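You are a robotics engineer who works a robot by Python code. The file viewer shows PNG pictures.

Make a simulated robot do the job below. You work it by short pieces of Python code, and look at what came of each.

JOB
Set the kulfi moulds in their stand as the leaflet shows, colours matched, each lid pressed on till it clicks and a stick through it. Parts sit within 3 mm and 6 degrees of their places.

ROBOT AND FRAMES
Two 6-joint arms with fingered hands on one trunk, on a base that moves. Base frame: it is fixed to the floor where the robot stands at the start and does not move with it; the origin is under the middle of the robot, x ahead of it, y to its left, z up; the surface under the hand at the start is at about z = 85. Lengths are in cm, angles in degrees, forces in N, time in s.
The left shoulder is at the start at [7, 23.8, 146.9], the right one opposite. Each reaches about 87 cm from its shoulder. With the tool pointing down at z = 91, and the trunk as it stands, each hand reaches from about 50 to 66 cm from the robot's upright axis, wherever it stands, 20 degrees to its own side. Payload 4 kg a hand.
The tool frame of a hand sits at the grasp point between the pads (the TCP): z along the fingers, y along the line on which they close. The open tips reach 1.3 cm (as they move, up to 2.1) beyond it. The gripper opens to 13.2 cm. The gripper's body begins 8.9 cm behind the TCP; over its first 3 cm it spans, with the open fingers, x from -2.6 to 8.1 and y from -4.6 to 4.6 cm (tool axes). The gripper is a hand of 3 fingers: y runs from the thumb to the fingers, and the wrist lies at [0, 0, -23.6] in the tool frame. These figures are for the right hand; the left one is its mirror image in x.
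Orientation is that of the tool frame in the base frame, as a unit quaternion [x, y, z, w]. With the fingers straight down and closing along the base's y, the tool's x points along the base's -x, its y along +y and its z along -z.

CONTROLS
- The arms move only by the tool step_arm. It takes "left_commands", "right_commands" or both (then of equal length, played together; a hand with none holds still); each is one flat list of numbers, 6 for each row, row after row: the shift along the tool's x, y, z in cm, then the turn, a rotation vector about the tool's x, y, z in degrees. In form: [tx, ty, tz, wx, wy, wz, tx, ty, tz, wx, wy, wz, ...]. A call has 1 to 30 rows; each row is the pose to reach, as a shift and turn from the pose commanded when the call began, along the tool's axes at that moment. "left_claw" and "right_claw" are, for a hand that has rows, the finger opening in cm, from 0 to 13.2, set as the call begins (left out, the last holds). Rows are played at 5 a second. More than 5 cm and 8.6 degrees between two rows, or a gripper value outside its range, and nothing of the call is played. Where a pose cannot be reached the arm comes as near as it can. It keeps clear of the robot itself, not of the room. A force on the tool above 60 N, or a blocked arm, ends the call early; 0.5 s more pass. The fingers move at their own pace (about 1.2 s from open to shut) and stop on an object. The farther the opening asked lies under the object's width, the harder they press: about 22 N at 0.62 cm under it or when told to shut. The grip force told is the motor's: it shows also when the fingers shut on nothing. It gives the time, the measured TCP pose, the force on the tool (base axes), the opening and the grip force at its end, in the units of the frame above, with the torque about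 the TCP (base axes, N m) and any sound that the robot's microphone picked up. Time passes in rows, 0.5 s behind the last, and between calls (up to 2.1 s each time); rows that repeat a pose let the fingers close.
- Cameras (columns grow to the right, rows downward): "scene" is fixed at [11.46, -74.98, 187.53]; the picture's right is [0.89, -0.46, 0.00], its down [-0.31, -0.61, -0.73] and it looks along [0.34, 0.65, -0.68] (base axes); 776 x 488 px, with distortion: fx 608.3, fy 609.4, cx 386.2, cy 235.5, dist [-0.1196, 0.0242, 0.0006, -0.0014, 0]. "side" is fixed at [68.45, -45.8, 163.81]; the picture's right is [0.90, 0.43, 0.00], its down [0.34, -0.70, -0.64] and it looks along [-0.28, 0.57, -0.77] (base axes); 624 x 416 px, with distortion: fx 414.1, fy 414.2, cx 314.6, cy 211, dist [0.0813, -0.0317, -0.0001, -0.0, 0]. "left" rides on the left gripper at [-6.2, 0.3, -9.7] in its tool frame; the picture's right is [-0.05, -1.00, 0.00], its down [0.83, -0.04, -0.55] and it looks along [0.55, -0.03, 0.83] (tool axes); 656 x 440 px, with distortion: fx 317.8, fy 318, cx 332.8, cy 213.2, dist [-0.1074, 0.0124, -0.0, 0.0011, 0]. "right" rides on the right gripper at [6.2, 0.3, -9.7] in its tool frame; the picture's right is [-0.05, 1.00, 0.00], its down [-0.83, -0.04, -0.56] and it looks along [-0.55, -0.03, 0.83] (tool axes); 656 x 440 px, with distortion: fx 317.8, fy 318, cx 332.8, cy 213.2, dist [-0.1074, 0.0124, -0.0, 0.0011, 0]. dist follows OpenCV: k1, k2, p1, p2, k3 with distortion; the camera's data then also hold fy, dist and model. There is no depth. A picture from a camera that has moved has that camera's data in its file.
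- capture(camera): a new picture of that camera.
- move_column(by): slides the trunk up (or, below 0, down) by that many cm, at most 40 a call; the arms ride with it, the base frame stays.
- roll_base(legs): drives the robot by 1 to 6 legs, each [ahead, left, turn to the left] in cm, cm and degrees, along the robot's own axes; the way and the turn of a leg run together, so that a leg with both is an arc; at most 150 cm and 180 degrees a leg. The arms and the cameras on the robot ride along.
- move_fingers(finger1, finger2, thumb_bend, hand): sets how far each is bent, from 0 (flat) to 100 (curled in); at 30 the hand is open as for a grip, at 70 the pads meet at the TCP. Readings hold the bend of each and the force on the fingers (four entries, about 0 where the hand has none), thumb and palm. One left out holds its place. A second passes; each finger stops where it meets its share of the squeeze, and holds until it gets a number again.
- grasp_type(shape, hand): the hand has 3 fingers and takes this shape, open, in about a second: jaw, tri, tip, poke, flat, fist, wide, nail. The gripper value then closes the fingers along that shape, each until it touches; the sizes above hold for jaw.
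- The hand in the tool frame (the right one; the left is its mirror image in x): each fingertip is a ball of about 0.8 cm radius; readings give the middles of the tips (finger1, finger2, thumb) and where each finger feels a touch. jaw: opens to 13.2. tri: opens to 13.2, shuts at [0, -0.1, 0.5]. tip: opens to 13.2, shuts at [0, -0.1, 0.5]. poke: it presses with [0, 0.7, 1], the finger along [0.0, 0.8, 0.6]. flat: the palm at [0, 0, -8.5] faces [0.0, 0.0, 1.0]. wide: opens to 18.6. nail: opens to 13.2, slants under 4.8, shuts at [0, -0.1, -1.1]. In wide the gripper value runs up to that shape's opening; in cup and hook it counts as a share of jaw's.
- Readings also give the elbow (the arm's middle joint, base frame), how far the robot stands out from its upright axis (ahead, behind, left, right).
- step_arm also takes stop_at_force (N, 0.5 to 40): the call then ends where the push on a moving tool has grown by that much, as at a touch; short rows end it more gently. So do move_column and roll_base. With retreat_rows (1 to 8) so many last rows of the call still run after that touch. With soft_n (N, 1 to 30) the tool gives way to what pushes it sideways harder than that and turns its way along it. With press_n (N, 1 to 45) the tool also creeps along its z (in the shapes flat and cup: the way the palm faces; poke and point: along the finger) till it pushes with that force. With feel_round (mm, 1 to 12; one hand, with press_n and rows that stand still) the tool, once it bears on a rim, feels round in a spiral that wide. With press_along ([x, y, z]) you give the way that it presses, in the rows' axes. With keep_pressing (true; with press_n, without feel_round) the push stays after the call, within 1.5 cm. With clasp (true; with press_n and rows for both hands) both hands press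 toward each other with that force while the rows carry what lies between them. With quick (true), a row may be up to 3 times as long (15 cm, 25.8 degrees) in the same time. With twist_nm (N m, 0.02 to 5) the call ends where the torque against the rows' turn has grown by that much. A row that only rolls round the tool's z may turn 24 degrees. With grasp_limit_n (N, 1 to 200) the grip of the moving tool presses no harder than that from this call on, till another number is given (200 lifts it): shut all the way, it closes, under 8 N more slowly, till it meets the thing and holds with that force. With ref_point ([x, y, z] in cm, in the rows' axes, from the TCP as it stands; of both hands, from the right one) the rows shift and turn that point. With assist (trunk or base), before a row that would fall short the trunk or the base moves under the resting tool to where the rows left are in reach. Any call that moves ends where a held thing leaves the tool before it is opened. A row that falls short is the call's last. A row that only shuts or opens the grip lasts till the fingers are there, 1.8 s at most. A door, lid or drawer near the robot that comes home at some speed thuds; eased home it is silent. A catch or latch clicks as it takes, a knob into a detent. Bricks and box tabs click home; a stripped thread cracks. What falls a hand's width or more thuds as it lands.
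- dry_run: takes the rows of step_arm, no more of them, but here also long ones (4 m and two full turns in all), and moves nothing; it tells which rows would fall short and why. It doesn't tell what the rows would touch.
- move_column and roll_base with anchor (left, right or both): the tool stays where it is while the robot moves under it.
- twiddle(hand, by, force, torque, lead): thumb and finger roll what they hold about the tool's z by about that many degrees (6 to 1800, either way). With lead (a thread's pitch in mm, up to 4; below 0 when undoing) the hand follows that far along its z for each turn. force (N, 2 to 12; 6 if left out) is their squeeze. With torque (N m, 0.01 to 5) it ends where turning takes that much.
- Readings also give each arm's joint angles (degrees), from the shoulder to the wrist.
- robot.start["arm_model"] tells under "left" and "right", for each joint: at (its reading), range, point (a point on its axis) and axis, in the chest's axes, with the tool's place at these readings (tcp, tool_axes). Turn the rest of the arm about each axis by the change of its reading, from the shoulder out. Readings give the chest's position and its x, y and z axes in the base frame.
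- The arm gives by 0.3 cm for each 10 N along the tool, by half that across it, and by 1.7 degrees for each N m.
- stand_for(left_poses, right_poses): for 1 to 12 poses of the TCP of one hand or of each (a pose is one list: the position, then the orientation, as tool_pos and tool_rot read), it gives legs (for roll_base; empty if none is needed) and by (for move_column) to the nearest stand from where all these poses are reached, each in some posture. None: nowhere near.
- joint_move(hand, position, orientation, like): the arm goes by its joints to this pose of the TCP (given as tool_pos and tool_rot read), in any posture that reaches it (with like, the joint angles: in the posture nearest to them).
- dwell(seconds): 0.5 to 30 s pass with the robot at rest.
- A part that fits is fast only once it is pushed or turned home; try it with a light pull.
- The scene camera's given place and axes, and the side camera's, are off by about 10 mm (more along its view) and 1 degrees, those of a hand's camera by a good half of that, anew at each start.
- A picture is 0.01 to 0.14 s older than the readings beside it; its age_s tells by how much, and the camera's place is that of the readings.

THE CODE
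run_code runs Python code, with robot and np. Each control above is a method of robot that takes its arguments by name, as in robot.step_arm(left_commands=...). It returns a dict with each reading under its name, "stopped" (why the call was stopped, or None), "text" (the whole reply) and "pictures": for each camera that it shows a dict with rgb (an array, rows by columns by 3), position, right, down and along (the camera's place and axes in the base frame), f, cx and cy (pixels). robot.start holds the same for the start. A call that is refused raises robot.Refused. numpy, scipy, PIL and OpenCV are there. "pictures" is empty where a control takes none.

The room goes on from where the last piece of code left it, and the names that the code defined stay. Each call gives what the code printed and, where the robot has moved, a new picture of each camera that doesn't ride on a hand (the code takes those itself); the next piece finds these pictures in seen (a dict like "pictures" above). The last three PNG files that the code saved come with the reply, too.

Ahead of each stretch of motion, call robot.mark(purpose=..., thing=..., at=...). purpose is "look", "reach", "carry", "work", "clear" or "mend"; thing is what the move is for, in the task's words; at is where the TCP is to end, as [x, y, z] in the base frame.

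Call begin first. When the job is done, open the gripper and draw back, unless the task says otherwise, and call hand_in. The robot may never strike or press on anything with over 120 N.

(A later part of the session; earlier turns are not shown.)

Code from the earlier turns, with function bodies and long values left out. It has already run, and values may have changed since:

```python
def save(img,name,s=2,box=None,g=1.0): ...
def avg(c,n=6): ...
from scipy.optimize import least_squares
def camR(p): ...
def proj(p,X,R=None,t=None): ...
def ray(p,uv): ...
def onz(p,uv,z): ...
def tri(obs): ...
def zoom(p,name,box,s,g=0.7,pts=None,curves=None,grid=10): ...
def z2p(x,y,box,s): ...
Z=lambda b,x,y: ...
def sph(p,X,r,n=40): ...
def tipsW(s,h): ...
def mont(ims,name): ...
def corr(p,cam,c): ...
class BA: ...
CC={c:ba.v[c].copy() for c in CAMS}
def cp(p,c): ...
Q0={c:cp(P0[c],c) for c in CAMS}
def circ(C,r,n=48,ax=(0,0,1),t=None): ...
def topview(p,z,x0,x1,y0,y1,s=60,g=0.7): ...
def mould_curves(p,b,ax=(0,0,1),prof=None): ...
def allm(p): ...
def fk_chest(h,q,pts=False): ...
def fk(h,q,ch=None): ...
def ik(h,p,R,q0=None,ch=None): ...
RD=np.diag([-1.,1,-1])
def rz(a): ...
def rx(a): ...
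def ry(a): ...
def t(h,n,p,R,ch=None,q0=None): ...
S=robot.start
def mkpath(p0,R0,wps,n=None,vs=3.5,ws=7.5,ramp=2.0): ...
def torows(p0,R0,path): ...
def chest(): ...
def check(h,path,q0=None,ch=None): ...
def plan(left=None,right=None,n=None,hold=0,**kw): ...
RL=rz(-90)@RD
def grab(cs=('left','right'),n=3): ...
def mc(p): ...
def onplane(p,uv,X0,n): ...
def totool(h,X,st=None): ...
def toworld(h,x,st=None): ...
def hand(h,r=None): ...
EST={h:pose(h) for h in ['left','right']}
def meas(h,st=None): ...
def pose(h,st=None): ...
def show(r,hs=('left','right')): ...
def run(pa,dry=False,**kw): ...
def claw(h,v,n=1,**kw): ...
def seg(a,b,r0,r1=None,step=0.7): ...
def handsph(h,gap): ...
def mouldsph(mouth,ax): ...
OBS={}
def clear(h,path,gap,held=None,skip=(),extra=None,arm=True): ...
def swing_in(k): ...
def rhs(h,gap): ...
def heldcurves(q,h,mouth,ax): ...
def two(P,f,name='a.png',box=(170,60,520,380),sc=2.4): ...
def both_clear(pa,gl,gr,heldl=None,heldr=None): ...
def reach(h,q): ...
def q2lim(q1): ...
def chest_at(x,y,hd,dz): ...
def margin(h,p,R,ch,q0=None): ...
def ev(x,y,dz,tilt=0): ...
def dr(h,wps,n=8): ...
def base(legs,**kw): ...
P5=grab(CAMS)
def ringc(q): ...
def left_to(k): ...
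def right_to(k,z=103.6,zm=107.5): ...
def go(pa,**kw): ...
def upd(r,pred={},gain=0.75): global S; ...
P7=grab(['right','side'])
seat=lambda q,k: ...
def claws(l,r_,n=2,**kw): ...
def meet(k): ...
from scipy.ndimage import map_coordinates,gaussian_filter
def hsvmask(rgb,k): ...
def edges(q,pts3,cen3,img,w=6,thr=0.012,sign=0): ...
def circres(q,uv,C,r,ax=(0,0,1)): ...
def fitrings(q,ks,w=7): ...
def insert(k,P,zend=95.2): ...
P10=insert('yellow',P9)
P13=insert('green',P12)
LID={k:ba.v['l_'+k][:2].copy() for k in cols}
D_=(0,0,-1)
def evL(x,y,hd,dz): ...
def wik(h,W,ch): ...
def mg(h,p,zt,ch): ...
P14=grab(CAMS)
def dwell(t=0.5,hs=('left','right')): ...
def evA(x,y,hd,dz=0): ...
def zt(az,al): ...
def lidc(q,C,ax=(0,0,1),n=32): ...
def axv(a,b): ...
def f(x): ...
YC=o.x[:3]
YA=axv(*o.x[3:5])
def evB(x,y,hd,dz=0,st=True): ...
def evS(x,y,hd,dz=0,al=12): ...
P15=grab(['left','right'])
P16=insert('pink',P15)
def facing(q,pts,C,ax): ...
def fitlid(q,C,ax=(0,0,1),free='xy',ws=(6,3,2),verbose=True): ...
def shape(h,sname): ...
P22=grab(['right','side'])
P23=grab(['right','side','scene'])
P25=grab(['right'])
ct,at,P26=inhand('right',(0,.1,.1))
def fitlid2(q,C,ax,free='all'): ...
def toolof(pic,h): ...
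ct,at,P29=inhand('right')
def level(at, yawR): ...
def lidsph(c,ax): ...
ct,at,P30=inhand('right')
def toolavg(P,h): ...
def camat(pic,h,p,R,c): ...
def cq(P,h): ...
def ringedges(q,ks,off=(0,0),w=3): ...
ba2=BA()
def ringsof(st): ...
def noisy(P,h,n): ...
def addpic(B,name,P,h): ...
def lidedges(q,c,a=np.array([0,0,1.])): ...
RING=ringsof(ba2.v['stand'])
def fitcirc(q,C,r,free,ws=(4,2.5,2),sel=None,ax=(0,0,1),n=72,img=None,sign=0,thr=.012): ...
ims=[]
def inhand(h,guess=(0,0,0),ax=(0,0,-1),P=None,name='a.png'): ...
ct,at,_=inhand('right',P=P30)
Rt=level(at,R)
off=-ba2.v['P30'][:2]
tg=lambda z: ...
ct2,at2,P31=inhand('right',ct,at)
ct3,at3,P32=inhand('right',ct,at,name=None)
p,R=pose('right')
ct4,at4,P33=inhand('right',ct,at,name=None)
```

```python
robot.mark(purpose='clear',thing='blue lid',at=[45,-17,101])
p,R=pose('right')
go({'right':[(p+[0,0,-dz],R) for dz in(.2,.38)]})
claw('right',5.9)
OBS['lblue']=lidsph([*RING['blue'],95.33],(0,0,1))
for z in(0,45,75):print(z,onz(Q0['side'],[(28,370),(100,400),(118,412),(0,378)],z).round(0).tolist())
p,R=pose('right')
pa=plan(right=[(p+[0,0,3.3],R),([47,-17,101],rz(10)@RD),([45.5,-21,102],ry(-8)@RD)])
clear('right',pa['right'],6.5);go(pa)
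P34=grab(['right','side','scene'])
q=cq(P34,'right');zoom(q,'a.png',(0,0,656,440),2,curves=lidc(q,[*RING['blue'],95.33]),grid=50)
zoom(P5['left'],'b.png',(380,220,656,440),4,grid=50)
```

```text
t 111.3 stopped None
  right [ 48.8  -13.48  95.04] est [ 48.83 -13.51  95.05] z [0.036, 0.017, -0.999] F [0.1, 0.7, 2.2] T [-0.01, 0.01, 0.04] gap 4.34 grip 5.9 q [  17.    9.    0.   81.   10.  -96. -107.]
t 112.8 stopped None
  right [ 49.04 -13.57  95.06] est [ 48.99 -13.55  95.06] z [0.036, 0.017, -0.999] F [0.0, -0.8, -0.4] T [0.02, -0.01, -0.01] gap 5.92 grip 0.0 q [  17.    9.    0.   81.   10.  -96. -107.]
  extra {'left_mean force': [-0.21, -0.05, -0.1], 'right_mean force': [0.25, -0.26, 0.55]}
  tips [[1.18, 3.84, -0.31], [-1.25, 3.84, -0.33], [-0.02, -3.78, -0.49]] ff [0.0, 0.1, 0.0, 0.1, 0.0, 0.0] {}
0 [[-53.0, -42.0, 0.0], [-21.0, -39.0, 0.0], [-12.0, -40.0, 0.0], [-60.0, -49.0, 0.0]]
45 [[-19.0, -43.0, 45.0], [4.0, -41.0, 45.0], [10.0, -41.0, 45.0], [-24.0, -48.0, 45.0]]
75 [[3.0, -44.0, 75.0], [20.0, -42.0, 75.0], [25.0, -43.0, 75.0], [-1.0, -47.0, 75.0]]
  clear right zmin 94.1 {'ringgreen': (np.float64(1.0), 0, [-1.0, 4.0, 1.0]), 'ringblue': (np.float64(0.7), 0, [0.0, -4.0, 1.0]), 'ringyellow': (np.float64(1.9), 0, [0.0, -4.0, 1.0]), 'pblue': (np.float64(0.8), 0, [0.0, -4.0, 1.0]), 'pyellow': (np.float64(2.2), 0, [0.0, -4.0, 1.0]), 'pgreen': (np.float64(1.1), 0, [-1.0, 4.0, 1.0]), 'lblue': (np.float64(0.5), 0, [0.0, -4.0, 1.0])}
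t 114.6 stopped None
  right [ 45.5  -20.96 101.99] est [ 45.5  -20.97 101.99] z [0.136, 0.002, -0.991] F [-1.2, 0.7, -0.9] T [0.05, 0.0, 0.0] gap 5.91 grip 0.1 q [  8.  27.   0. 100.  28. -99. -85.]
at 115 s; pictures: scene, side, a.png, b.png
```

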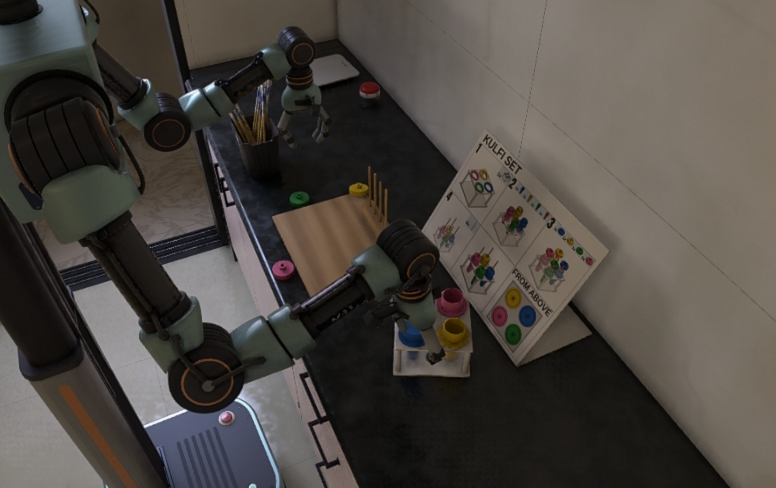

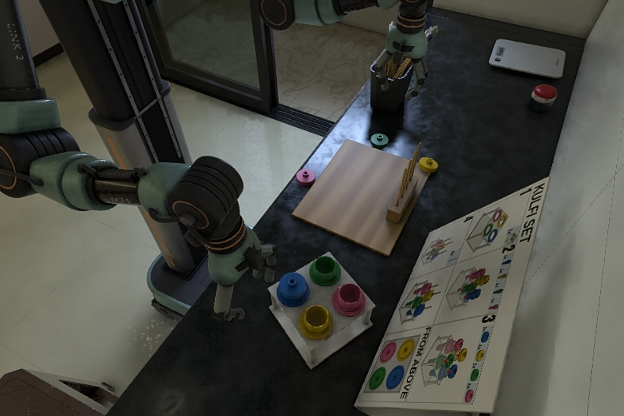

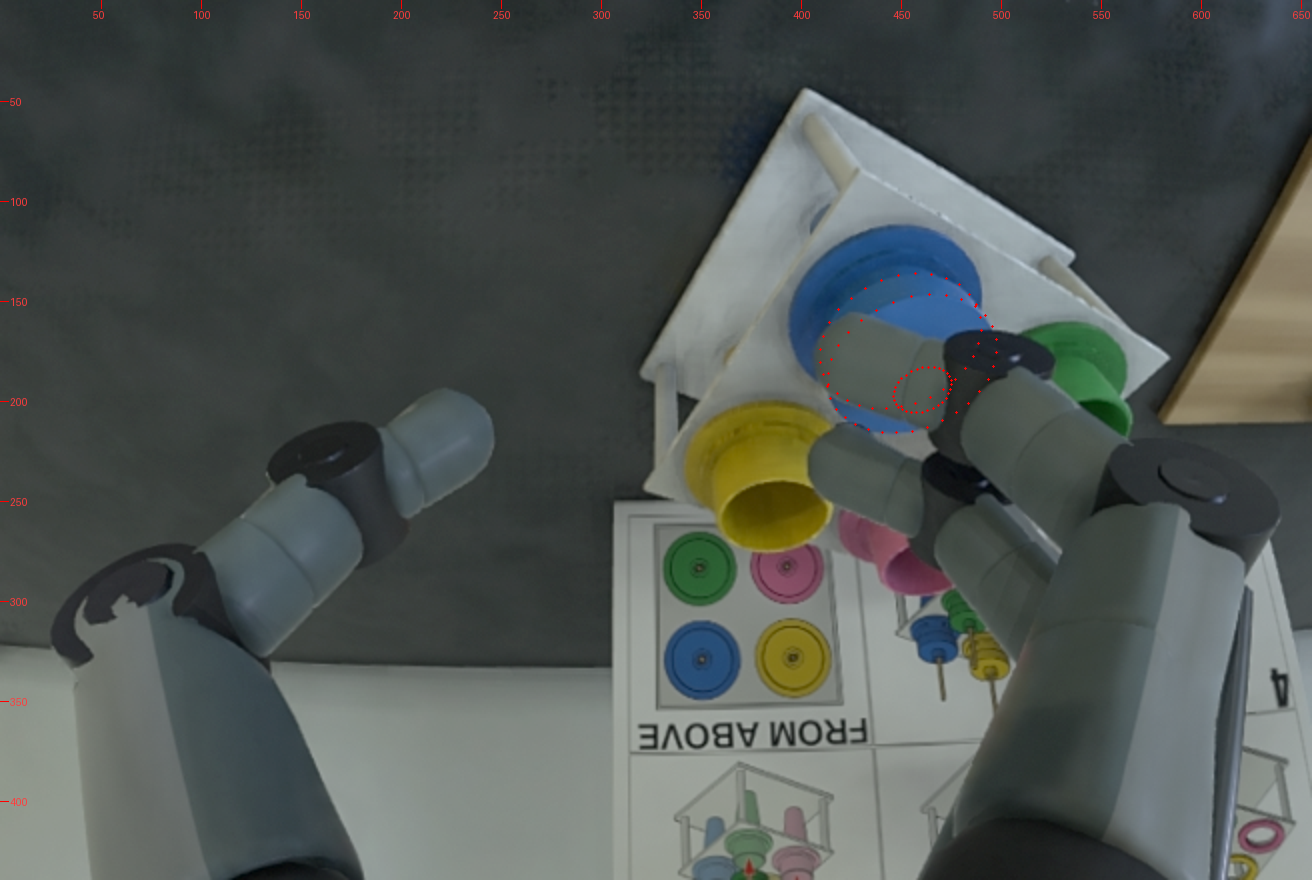

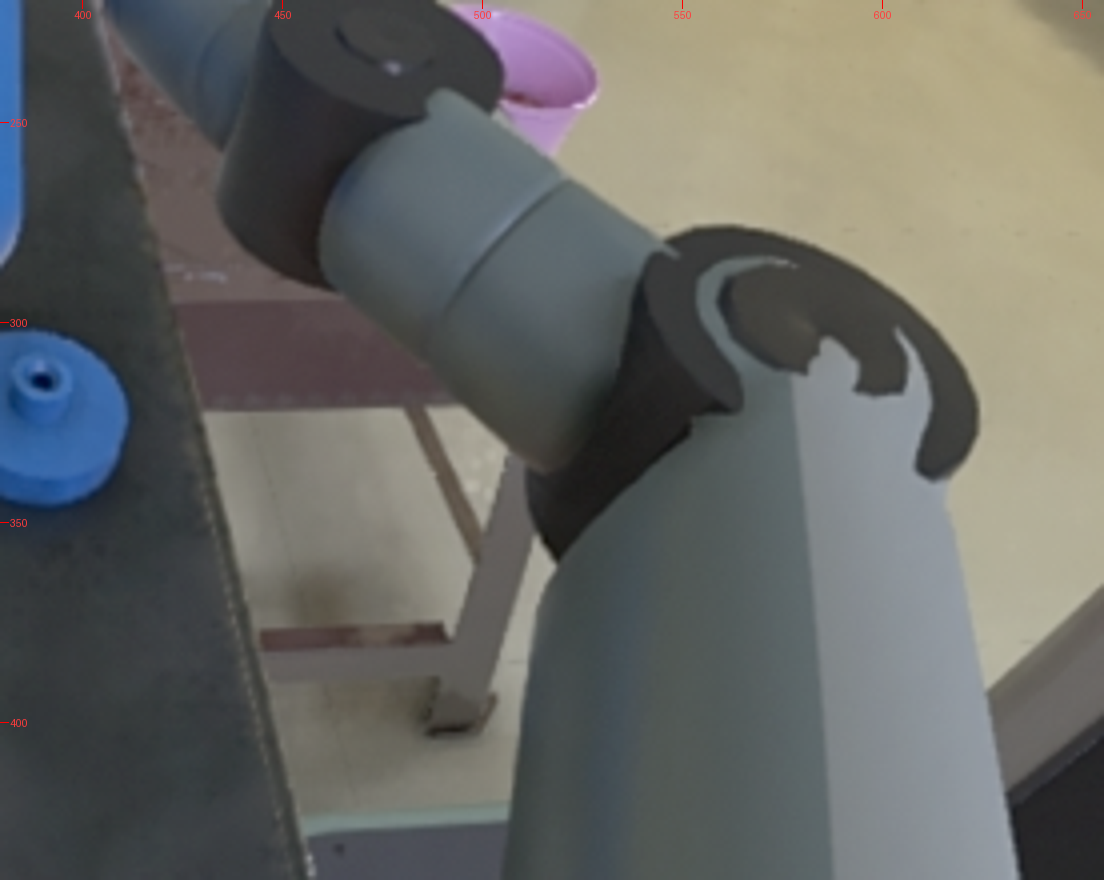

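```python
q=cq(P5,'left');ft=onz(q,[(494,403)],0);print('foot',ft,'base edge',onz(q,[(480,422)],16.5))
print('top edge',onplane(q,[(430,294),(460,294)],ft[0]+[0,0,0],(0,1,0)),onplane(Q0['side'],[(28,370)],ft[0],(0,1,0)))
best=[(min(o.values()),x,y,hd,o) for x in range(-12,1,1) for y in range(-3,6,1) for hd in range(-42,-18,2) for o in[evB(x,y,hd,0)]]
for b in sorted(best,key=lambda b:-b[0])[:8]:print(np.round(b[:4],1),' '.join('%s %.1f'%kv for kv in b[4].items()),'|',' '.join('%s %.1f@%d'%(k,*v) for k,v in evS(*b[1:4],0).items()))
# yellow lid again, with the nearer picture
q=cq(P15,'left');YC2,YA2=fitlid2(q,YC,YA);zoom(q,'a.png',(135,10,235,105),9,curves=lidc(q,YC2,YA2))
c,a=fitlid2(q,[*LID['green'],85],(0,0,1));print(LID['green'])
for hd in(-26,-30,-34,-38):print(hd,[round(mg('left',YC2+YA2*d,-YA2,chest_at(-2.64,16.1,hd,0)),1) for d in(0,3,7)])
```

```text
foot [[-21.82 -33.91  -0.  ]] base edge [[ -5.93 -21.15  16.5 ]]
top edge [[ 16.39 -33.91  58.64]
 [  8.97 -33.91  58.66]] [[-354.76  -33.91 -407.99]]
[  6.  -6.  -3. -26.] lgreen 6.0 lpink 9.1 ryellow 6.5 rpink 7.7 rgreen 7.9 | st 11.6@40 green 14.3@-75 blue 14.8@-90 pink 15.3@-60 yellow 14.1@-60
[  5.6  -7.   -2.  -28. ] lgreen 5.6 lpink 9.0 ryellow 5.7 rpink 6.6 rgreen 8.2 | st 11.8@40 green 14.6@-75 blue 14.4@-90 pink 15.6@-60 yellow 14.4@-60
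[  5.5  -6.   -2.  -26. ] lgreen 6.1 lpink 9.1 ryellow 5.5 rpink 6.7 rgreen 8.0 | st 11.6@40 green 14.4@-75 blue 14.7@-90 pink 15.4@-60 yellow 13.3@-75
[  5.5  -7.   -3.  -28. ] lgreen 5.5 lpink 8.5 ryellow 7.0 rpink 7.6 rgreen 7.9 | st 11.7@40 green 14.6@-75 blue 14.6@-90 pink 15.5@-60 yellow 14.2@-60
[  5.2 -10.   -3.  -32. ] lgreen 5.3 lpink 7.6 ryellow 5.2 rpink 5.4 rgreen 8.8 | st 12.8@40 green 13.6@-75 blue 13.6@-75 pink 14.4@-60 yellow 15.1@-60
[  5.2  -9.   -3.  -30. ] lgreen 5.6 lpink 8.4 ryellow 5.2 rpink 5.6 rgreen 8.6 | st 12.6@40 green 14.7@-75 blue 13.4@-75 pink 14.7@-60 yellow 14.9@-60
[  5.1  -6.   -1.  -28. ] lgreen 5.1 lpink 8.8 ryellow 6.1 rpink 7.4 rgreen 8.0 | st 11.3@40 green 13.9@-75 blue 15.1@-90 pink 15.1@-60 yellow 13.7@-75
[  5.1  -8.   -3.  -28. ] lgreen 6.0 lpink 9.1 ryellow 5.1 rpink 5.7 rgreen 8.5 | st 12.3@40 green 15.3@-75 blue 13.6@-90 pink 15.0@-60 yellow 14.8@-60
  lid [61.42 37.93 85.81] [0.109, 0.209, 0.972] n 153 med 0.13
  lid [46.67 42.05 85.36] [0.006, -0.006, 1.0] n 132 med 0.09
[46.69 42.01]
-26 [np.float64(1.9), np.float64(6.3), np.float64(9.7)]
-30 [np.float64(4.8), np.float64(8.1), np.float64(11.1)]
-34 [np.float64(6.5), np.float64(9.4), np.float64(11.4)]
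-38 [np.float64(7.8), np.float64(10.4), np.float64(9.4)]
at 115 s; pictures: a.png
```

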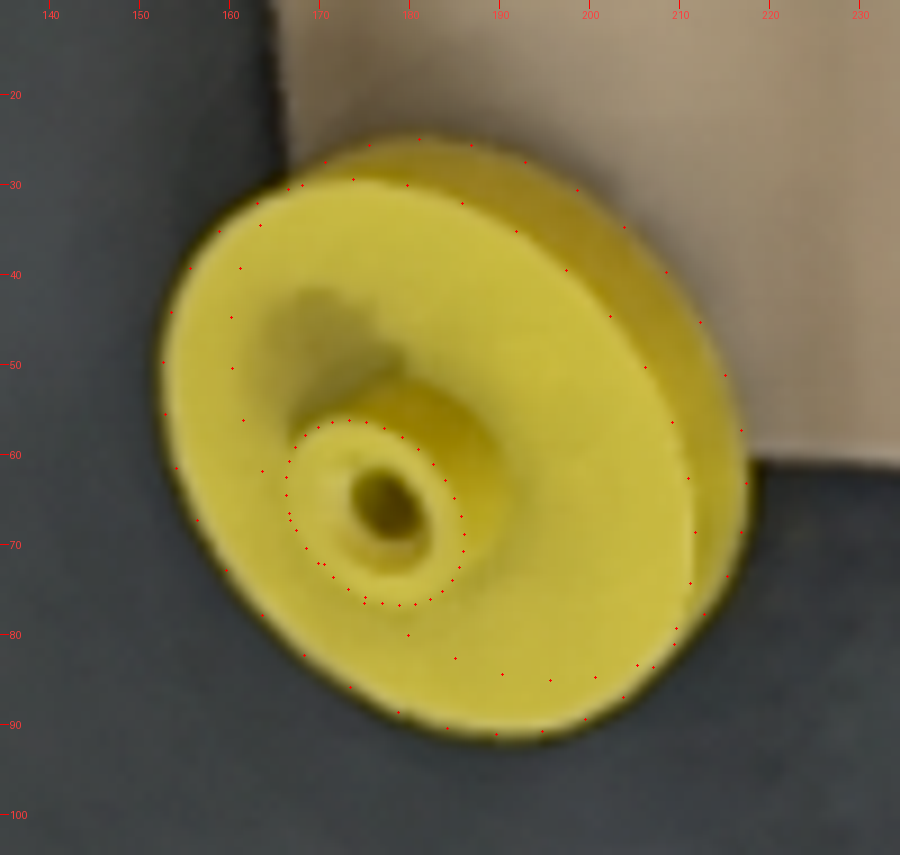

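```python
def floorgrid(q,z=0):return [proj(q,[[x,y,z] for x in np.arange(-40,31,2.)]) for y in(-30,-40)]+[proj(q,[[x,y,z] for y in np.arange(-60,-19,2.)]) for x in(-20,0)]
ims=[]
for P,h,box in[(P23,'right',(0,0,400,110)),(P22,'right',(0,0,400,110))]:
    q=cq(P,h);ims.append([zoom(q,None,box,4,curves=floorgrid(q),grid=50)])
mont(ims,'a.png')
q=cq(P5,'left');q2=cq(P14,'left')
mont([[zoom(q,None,(400,220,656,440),3.5,curves=floorgrid(q),grid=50),zoom(q2,None,(420,190,656,440),3.5,curves=floorgrid(q2),grid=50)]],'b.png')
zoom(Q0['side'],'c.png',(0,300,220,416),7,g=.45,curves=floorgrid(Q0['side']),grid=20)
```

```text
at 115 s; pictures: a.png, b.png, c.png
```

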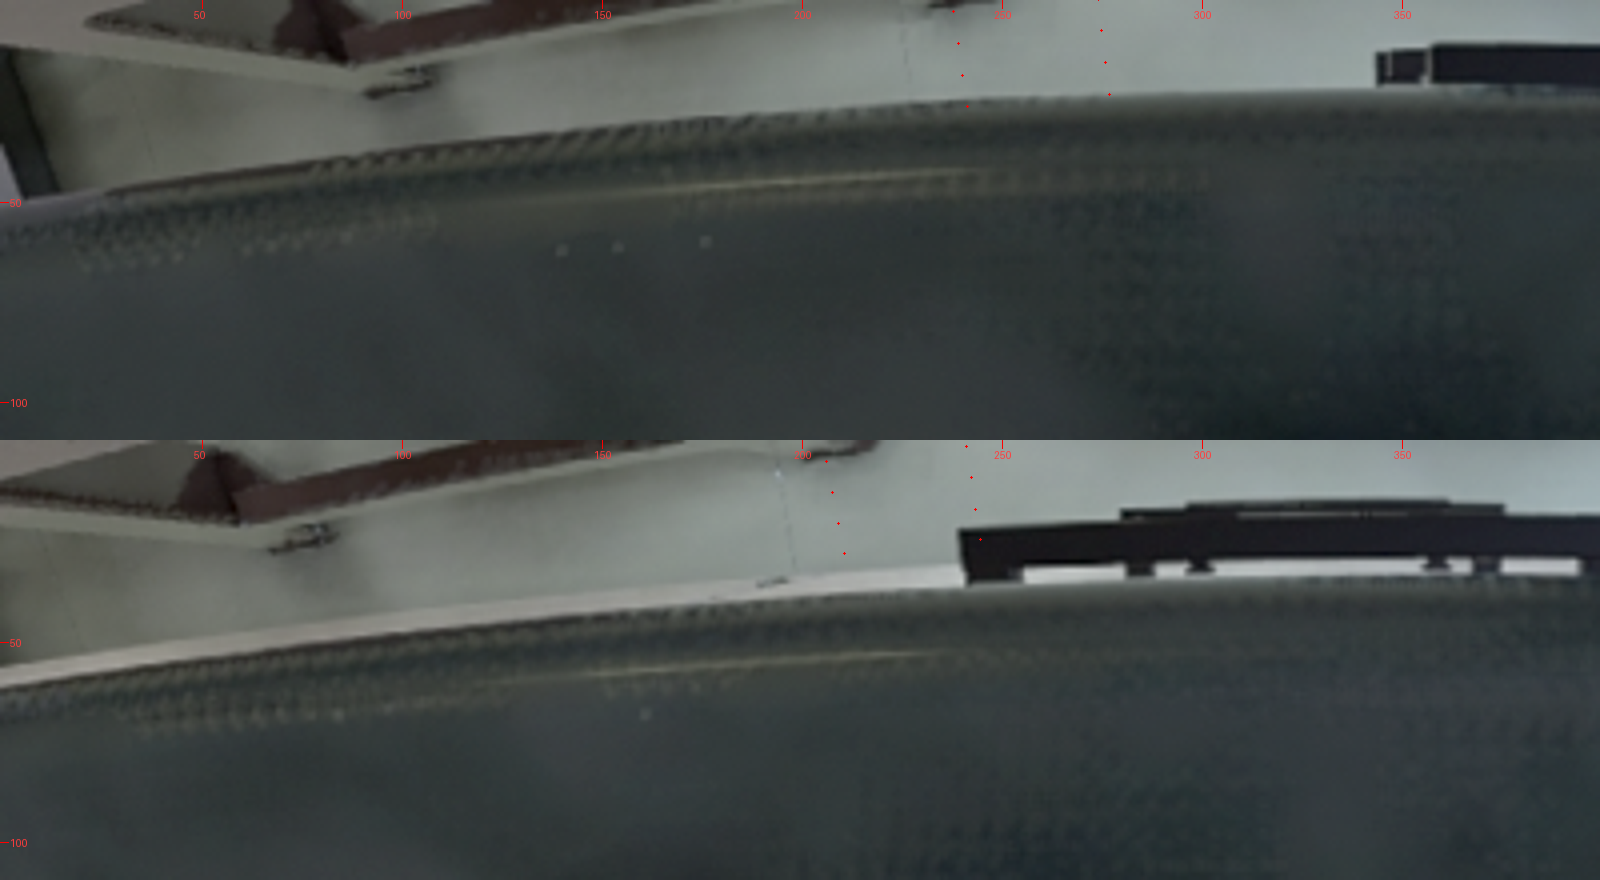

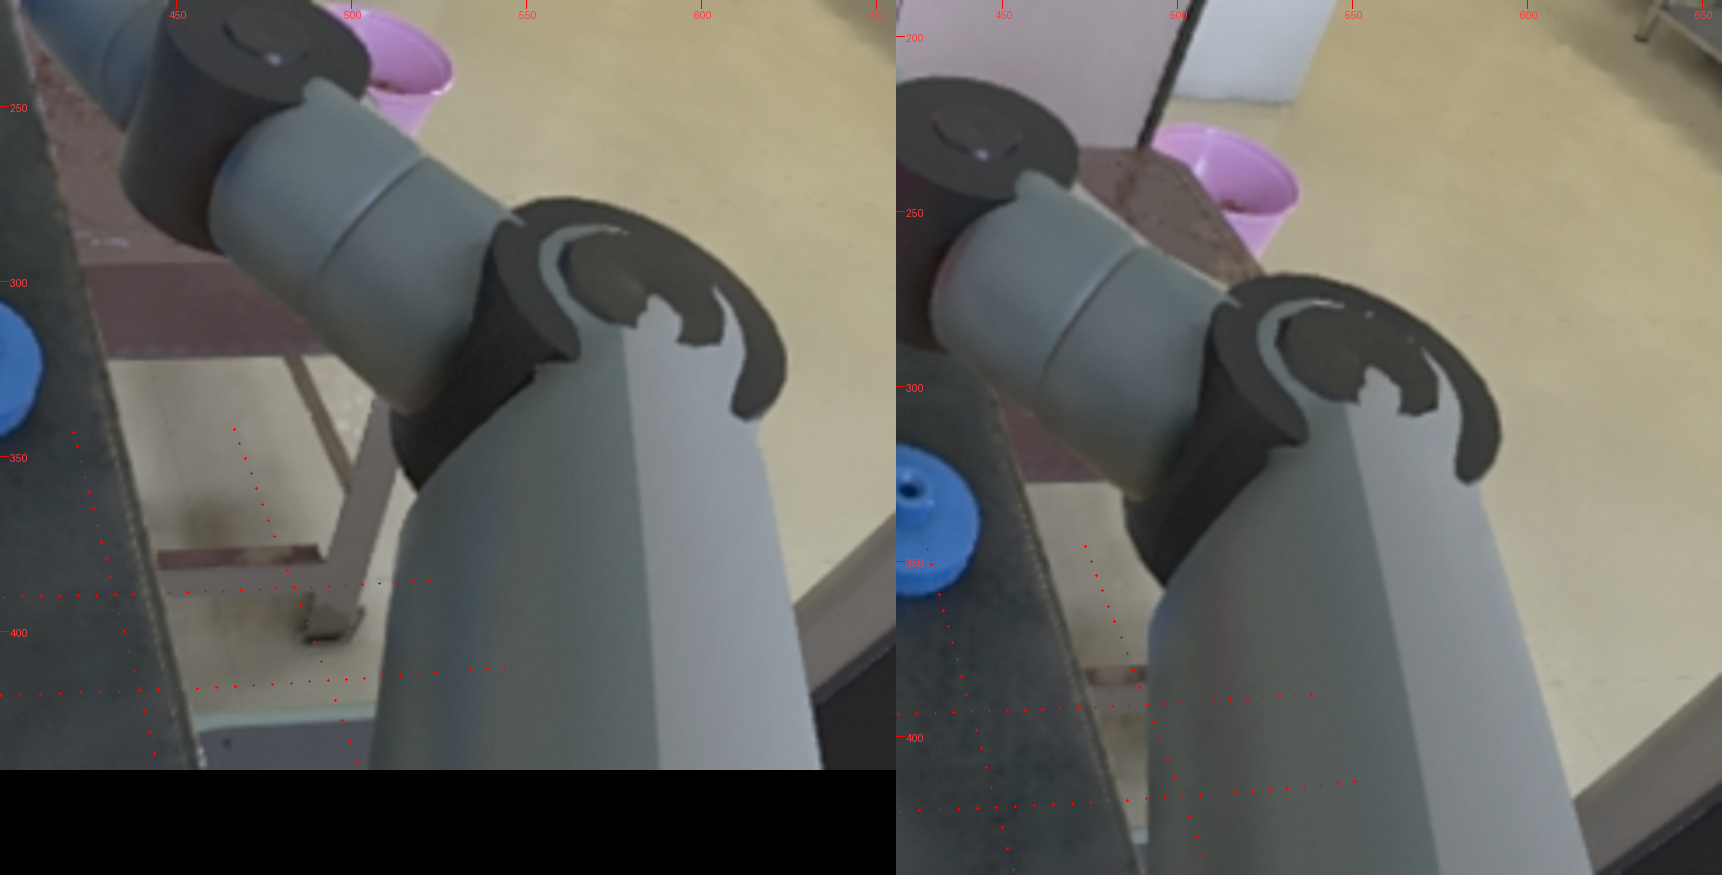

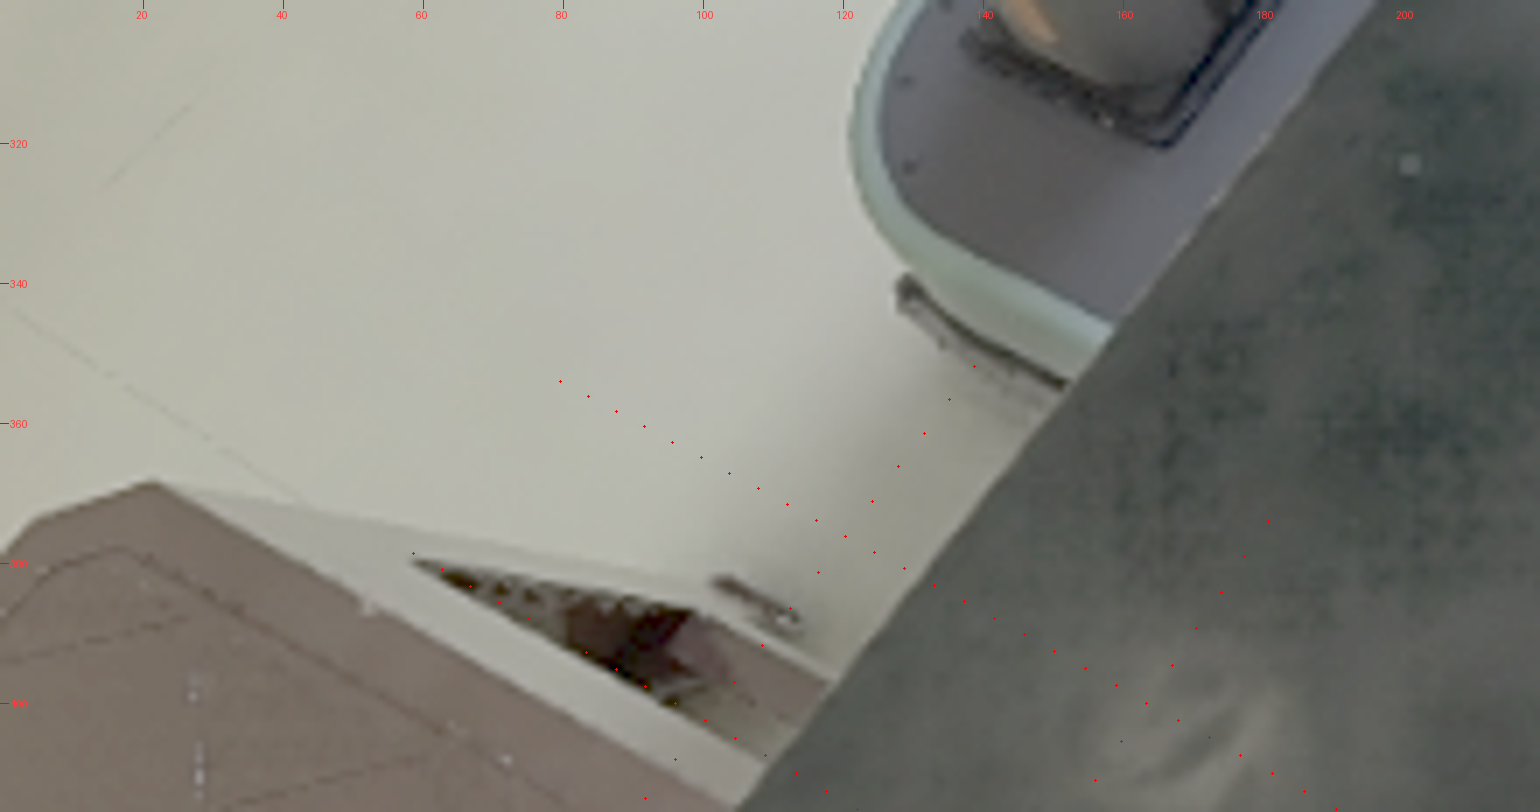

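```python
YC,YA=(YC+YC2)/2,(YA+YA2)/np.linalg.norm(YA+YA2)
def evB2(x,y,hd,dz=0):
    ch=chest_at(x,y,hd,dz);o={}
    o['lyellow']=min(mg('left',YC+YA*d,-YA,ch) for d in(-.3,5))
    o['lpink']=min(mg('left',[*LID['pink'],z],D_,ch) for z in(84.7,91))
    for k in['yellow','pink','green']:o['r'+k]=min(mg('left',[*RING[k],z],D_,ch) for z in(95,99))
    c,s_=abs(np.cos(np.radians(hd))),abs(np.sin(np.radians(hd)))
    o['cab']=(32.5-(x+23.5*c+25.7*s_)-1)*2;o['stool']=(y-23.5*s_-25.7*c+34-1.5)*2
    return o
for dz in(0,2,-3):
    best=[(min(o.values()),x,y,hd,o) for x in range(-9,1,1) for y in range(0,20,1) for hd in range(-60,-22,2) for o in[evB2(x,y,hd,dz)]]
    for b in sorted(best,key=lambda b:-b[0])[:4]:print(dz,np.round(b[:4],1),' '.join('%s %.1f'%kv for kv in b[4].items()),'|',' '.join('%s %.1f@%d'%(k,*v) for k,v in evS(*b[1:4],dz).items()))
best=[(min(o.values()),x,y,hd,o) for x in range(-12,1,1) for y in range(3,8,1) for hd in range(-42,-18,2) for o in[evB(x,y,hd,0)]]
for b in sorted(best,key=lambda b:-b[0])[:4]:print(np.round(b[:4],1),' '.join('%s %.1f'%kv for kv in b[4].items()),'|',' '.join('%s %.1f@%d'%(k,*v) for k,v in evS(*b[1:4],0).items()))
```

```text
0 [  4.5  -5.   18.  -58. ] lyellow 4.9 lpink 4.6 ryellow 5.2 rpink 9.3 rgreen 8.8 cab 4.5 stool 33.9 | st 7.1@30 green 10.4@-75 blue 13.0@-90 pink 12.4@-75 yellow 14.7@-75
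0 [  4.3  -5.   19.  -60. ] lyellow 4.5 lpink 4.3 ryellow 5.2 rpink 9.4 rgreen 9.0 cab 5.0 stool 36.6 | st 5.7@30 green 10.1@-75 blue 12.9@-90 pink 12.2@-60 yellow 14.6@-75
0 [  4.1  -5.   16.  -56. ] lyellow 4.5 lpink 4.2 ryellow 6.8 rpink 10.2 rgreen 8.4 cab 4.1 stool 29.3 | st 7.0@30 green 10.3@-75 blue 12.8@-90 pink 12.5@-75 yellow 14.4@-75
0 [  4.1  -5.   17.  -56. ] lyellow 5.2 lpink 4.9 ryellow 5.1 rpink 9.2 rgreen 8.6 cab 4.1 stool 31.3 | st 7.2@30 green 10.5@-75 blue 13.1@-90 pink 13.1@-75 yellow 14.8@-75
2 [  3.  -4.  17. -60.] lyellow 3.1 lpink 3.5 ryellow 7.6 rpink 10.9 rgreen 10.5 cab 3.0 stool 32.6 | st 7.2@30 green 9.3@-75 blue 13.0@-90 pink 12.3@-60 yellow 14.5@-75
2 [  3.  -4.  18. -60.] lyellow 4.1 lpink 4.1 ryellow 6.0 rpink 9.9 rgreen 10.6 cab 3.0 stool 34.6 | st 7.6@30 green 10.1@-75 blue 13.2@-90 pink 12.5@-60 yellow 14.9@-75
2 [  3.  -4.  19. -60.] lyellow 5.0 lpink 4.8 ryellow 4.2 rpink 8.8 rgreen 10.7 cab 3.0 stool 36.6 | st 7.8@30 green 10.8@-75 blue 13.5@-90 pink 12.9@-75 yellow 15.2@-75
2 [  2.5  -4.   17.  -58. ] lyellow 3.5 lpink 4.4 ryellow 6.0 rpink 9.8 rgreen 10.3 cab 2.5 stool 31.9 | st 7.7@30 green 10.6@-75 blue 13.3@-90 pink 13.0@-75 yellow 14.9@-75
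-3 [  4.9  -6.   13.  -48. ] lyellow 4.9 lpink 4.9 ryellow 6.2 rpink 9.6 rgreen 5.4 cab 5.4 stool 21.7 | st 8.1@40 green 11.4@-90 blue 12.6@-90 pink 14.6@-75 yellow 14.2@-75
-3 [  4.7  -6.   14.  -50. ] lyellow 5.0 lpink 4.7 ryellow 6.4 rpink 9.8 rgreen 5.5 cab 5.4 stool 24.0 | st 6.6@40 green 10.6@-90 blue 12.4@-90 pink 13.9@-75 yellow 14.1@-75
-3 [  4.6  -6.   15.  -50. ] lyellow 5.0 lpink 4.8 ryellow 4.6 rpink 8.7 rgreen 5.8 cab 5.4 stool 26.0 | st 7.2@40 green 11.4@-90 blue 12.7@-90 pink 14.5@-75 yellow 14.5@-75
-3 [  4.6  -7.   15.  -52. ] lyellow 4.6 lpink 5.0 ryellow 5.0 rpink 8.7 rgreen 6.1 cab 7.6 stool 26.3 | st 6.5@30 green 10.2@-75 blue 12.9@-90 pink 13.1@-75 yellow 14.6@-75
[  3.8  -4.    4.  -30. ] lgreen 3.8 lpink 7.5 ryellow 3.9 rpink 7.0 rgreen 4.5 | st 8.8@30 green 14.6@-90 blue 15.1@-90 pink 14.2@-60 yellow 14.4@-75
[  3.7  -5.    3.  -30. ] lgreen 4.1 lpink 8.0 ryellow 3.7 rpink 6.5 rgreen 6.6 | st 9.3@40 green 13.8@-90 blue 15.5@-90 pink 14.6@-60 yellow 14.1@-75
[  3.4  -4.    3.  -30. ] lgreen 3.4 lpink 7.5 ryellow 5.0 rpink 8.1 rgreen 5.1 | st 8.7@30 green 14.7@-90 blue 14.9@-90 pink 14.0@-60 yellow 14.9@-75
[  3.4  -6.    3.  -32. ] lgreen 3.4 lpink 8.1 ryellow 4.0 rpink 6.5 rgreen 8.3 | st 10.9@40 green 13.4@-90 blue 15.6@-90 pink 14.7@-60 yellow 13.9@-75
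at 115 s; pictures: none, as the robot has not moved
```

```python
x,y=LID['green']
robot.mark(purpose='reach',thing='green lid',at=[float(x),float(y),84.8])
shape('left','nail')
pa=plan(left=[([x+.8,y-.3,96],RL),([x,y,88],RL)],vs=2.2)
go(pa,left_claw=5.6);hand('left')
P35=grab(['left']);q=cq(P35,'left')
c,a=fitlid2(q,[x,y,85],(0,0,1));p,R=toolavg(P35,'left');print(p,(c-p)@R)
zoom(q,'a.png',(100,40,560,340),3,curves=lidc(q,c,a)+[sph(q,X,.8,24) for X in np.array(S['left_fingertips'])@R.T+p],grid=50)
```

```text
t 115.5 stopped None
  left [ 49.36  40.73 104.02] est [ 49.36  40.73 104.02] z [-0.004, -0.001, -1.0] F [0.5, -0.7, -0.1] T [0.01, 0.01, -0.01] gap 13.05 grip 0.1 q [  22.    1.    0.   91.    1. -113.    0.]
  tips [[-1.27, 7.2, 0.54], [1.13, 7.14, 0.68], [-0.02, -7.5, 0.48]] ff [0.0, 0.1, 0.0, 0.0, 0.0, 0.1] {}
t 117.9 stopped None
  left [46.68 41.74 88.08] est [46.68 41.81 88.06] z [-0.004, -0.001, -1.0] F [-0.4, -0.2, -0.2] T [0.0, 0.0, 0.0] gap 5.54 grip 0.1 q [ 15.   2.   0.  72.   2. -87.  -0.]
  tips [[-1.21, 3.54, -0.58], [1.17, 3.66, -0.58], [0.03, -3.78, -0.65]] ff [0.1, 0.1, 0.1, 0.0, 0.0, 0.0] {}
  lid [46.62 42.09 85.22] [-0.0, 0.0, 1.0] n 146 med 0.12
[46.73 41.87 88.06] [ 0.22 -0.09  2.83]
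at 118 s; pictures: scene, side, a.png
```

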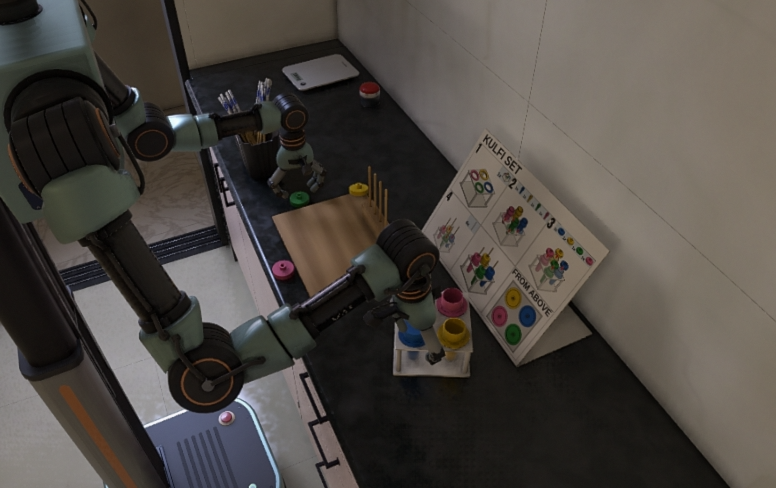

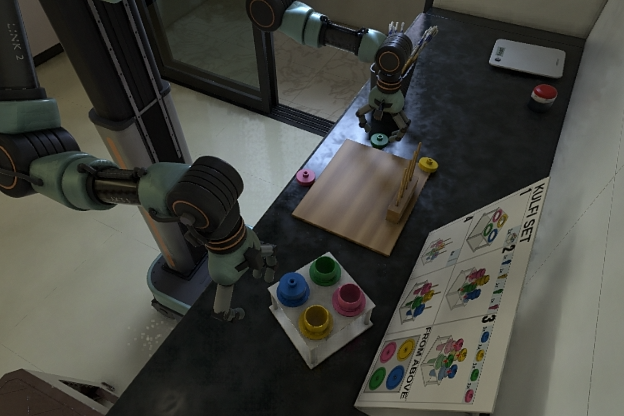

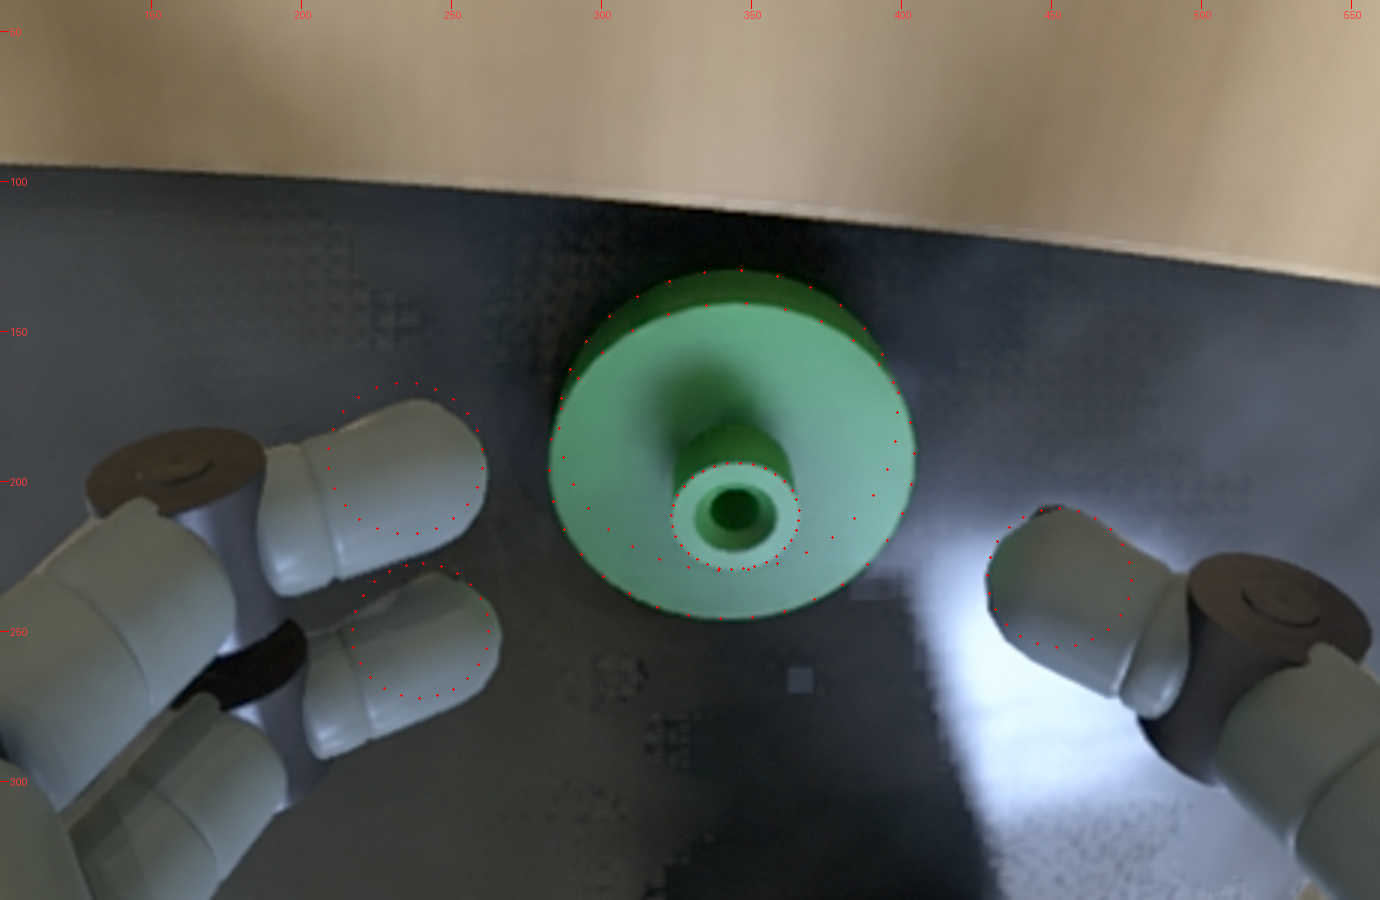

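```python
def picklid(h,P,c,Rg,xoff=.1,down=4):
    p,R=toolavg(P,h);EST[h]=(p,R)
    at0=lambda d:np.array(c)-Rg@np.array([xoff,.05,d])
    r=go(plan(**{h:[(at0(2.0),Rg),(at0(-.45),Rg)]},vs=.5,ramp=1),stop_at_force=2.5,**{h+'_claw':5.25});hand(h)
    return r
Rg=RL@rx(-1)
r=picklid('left',P35,[c[0],c[1]+.06,85.06],Rg)
ct,at,P36=inhand('left',(.1,0,.1))
```

```text
t 120.0 stopped stopped in row 8 (left hand): the force on the tool changed by as much as was asked; the commanded pose now lies on the row's line, as far along as the tool got
  left [46.71 42.17 85.13] est [46.71 42.17 85.13] z [0.018, 0.001, -1.0] F [0.3, -0.5, 2.6] T [0.0, 0.09, -0.01] gap 5.22 grip 0.1 q [ 15.   2.   0.  67.   2. -80.  -1.]
  extra {'stopped in row 8 (left hand)': "the force on the tool changed by as much as was asked; the commanded pose now lies on the row's line, as far along as the tool got"}
  tips [[-1.2, 3.39, -0.82], [1.22, 3.44, -0.82], [-0.03, -3.54, -0.83]] ff [0.1, 0.0, 0.0, 0.1, 1.6, 0.0] {'left_touch': [None, None, [0.0, -3.06, 0.11]]}
  lid [46.7  42.09 85.16] [0.001, 0.001, 1.0] n 147 med 0.15
  lid in tool [-0.06  0.01 -0.01] [0.001, 0.019, -1.0]
at 120 s; pictures: scene, side, a.png
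```

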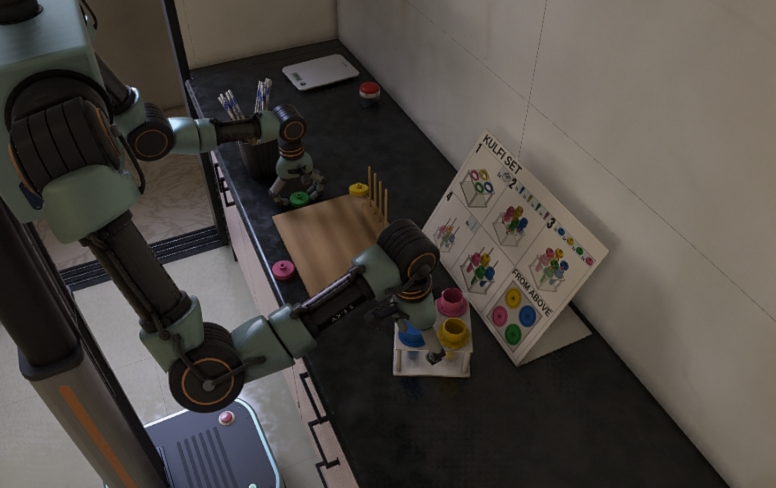

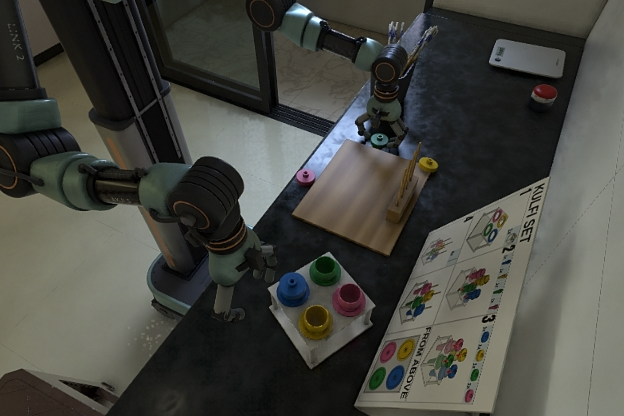

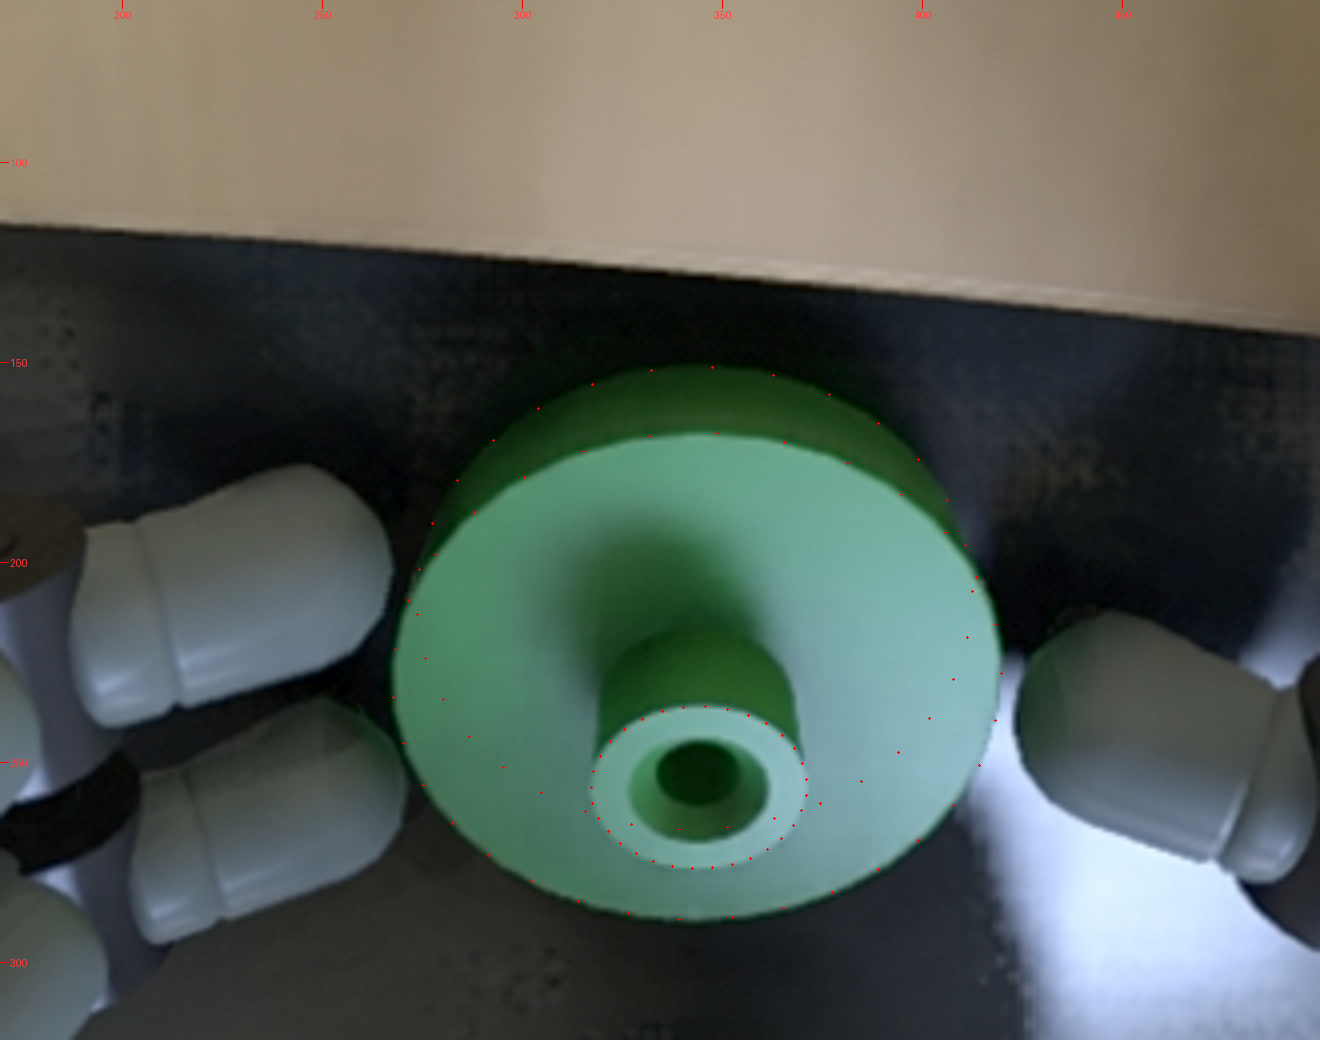

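```python
def closelid(h,dy=0.08,dx=0,dz=.42):
    p,R=pose(h)
    r=run({h:[(p+R@[dx,dy,dz*u],R) for u in(.25,.5,.75,.9,1,1,1,1)]},grasp_limit_n=6,**{h+'_claw':0});hand(h);return r
r=closelid('left',dx=-.1)
assert r['stopped'] is None and 3.9<r['left_finger_gap']<4.7
ct,at,P37=inhand('left',(0,0,-.3),name=None)
robot.mark(purpose='carry',thing='green lid',at=[*map(float,RING['green']),95.2])
p,R=pose('left')
r=go({'left':[(p+[0,0,dz],R) for dz in(.4,.9,1.4)]});hand('left')
ct,at,P38=inhand('left',(0,0,-.2))
```

```text
t 121.8 stopped None
  left [46.83 41.93 84.78] est [46.82 41.97 84.76] z [0.02, 0.003, -1.0] F [-1.0, 0.6, 1.5] T [-0.01, -0.04, 0.0] gap 4.03 grip 6.4 q [ 15.   2.   0.  66.   2. -79.  -1.]
  extra {'left_mean force': [-0.3, 0.42, 1.82], 'right_mean force': [-0.01, 0.02, -0.23]}
  tips [[-1.21, 2.88, -1.09], [1.2, 2.76, -1.05], [0.06, -3.16, -1.19]] ff [3.0, 3.1, 0.0, 0.0, 6.2, 0.0] {'left_touch': [[-0.88, 2.24, -1.0], [0.81, 2.24, -1.0], [0.0, -2.39, -1.22]]}
  lid [46.62 41.97 85.1 ] [0.02, -0.004, 1.0] n 134 med 0.18
  lid in tool [-0.01 -0.16 -0.34] [-0.002, 0.04, -0.999]
t 122.9 stopped None
  left [46.74 42.01 86.01] est [46.76 42.   86.05] z [0.018, 0.001, -1.0] F [-0.7, 0.2, 0.3] T [0.01, -0.01, 0.01] gap 3.99 grip 6.2 q [ 14.   2.   0.  69.   2. -82.  -1.]
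  tips [[-1.15, 2.79, -0.97], [1.2, 2.76, -1.05], [0.06, -3.16, -1.19]] ff [2.8, 2.8, 0.1, 0.1, 5.6, 0.0] {'left_touch': [[-0.92, 2.23, -0.95], [0.75, 2.2, -0.8], [0.13, -2.42, -1.17]]}
  lid [46.56 42.04 86.3 ] [0.045, -0.023, 0.999] n 132 med 0.21
  lid in tool [ 0.   -0.16 -0.3 ] [-0.022, 0.063, -0.998]
at 123 s; pictures: scene, side, a.png
```

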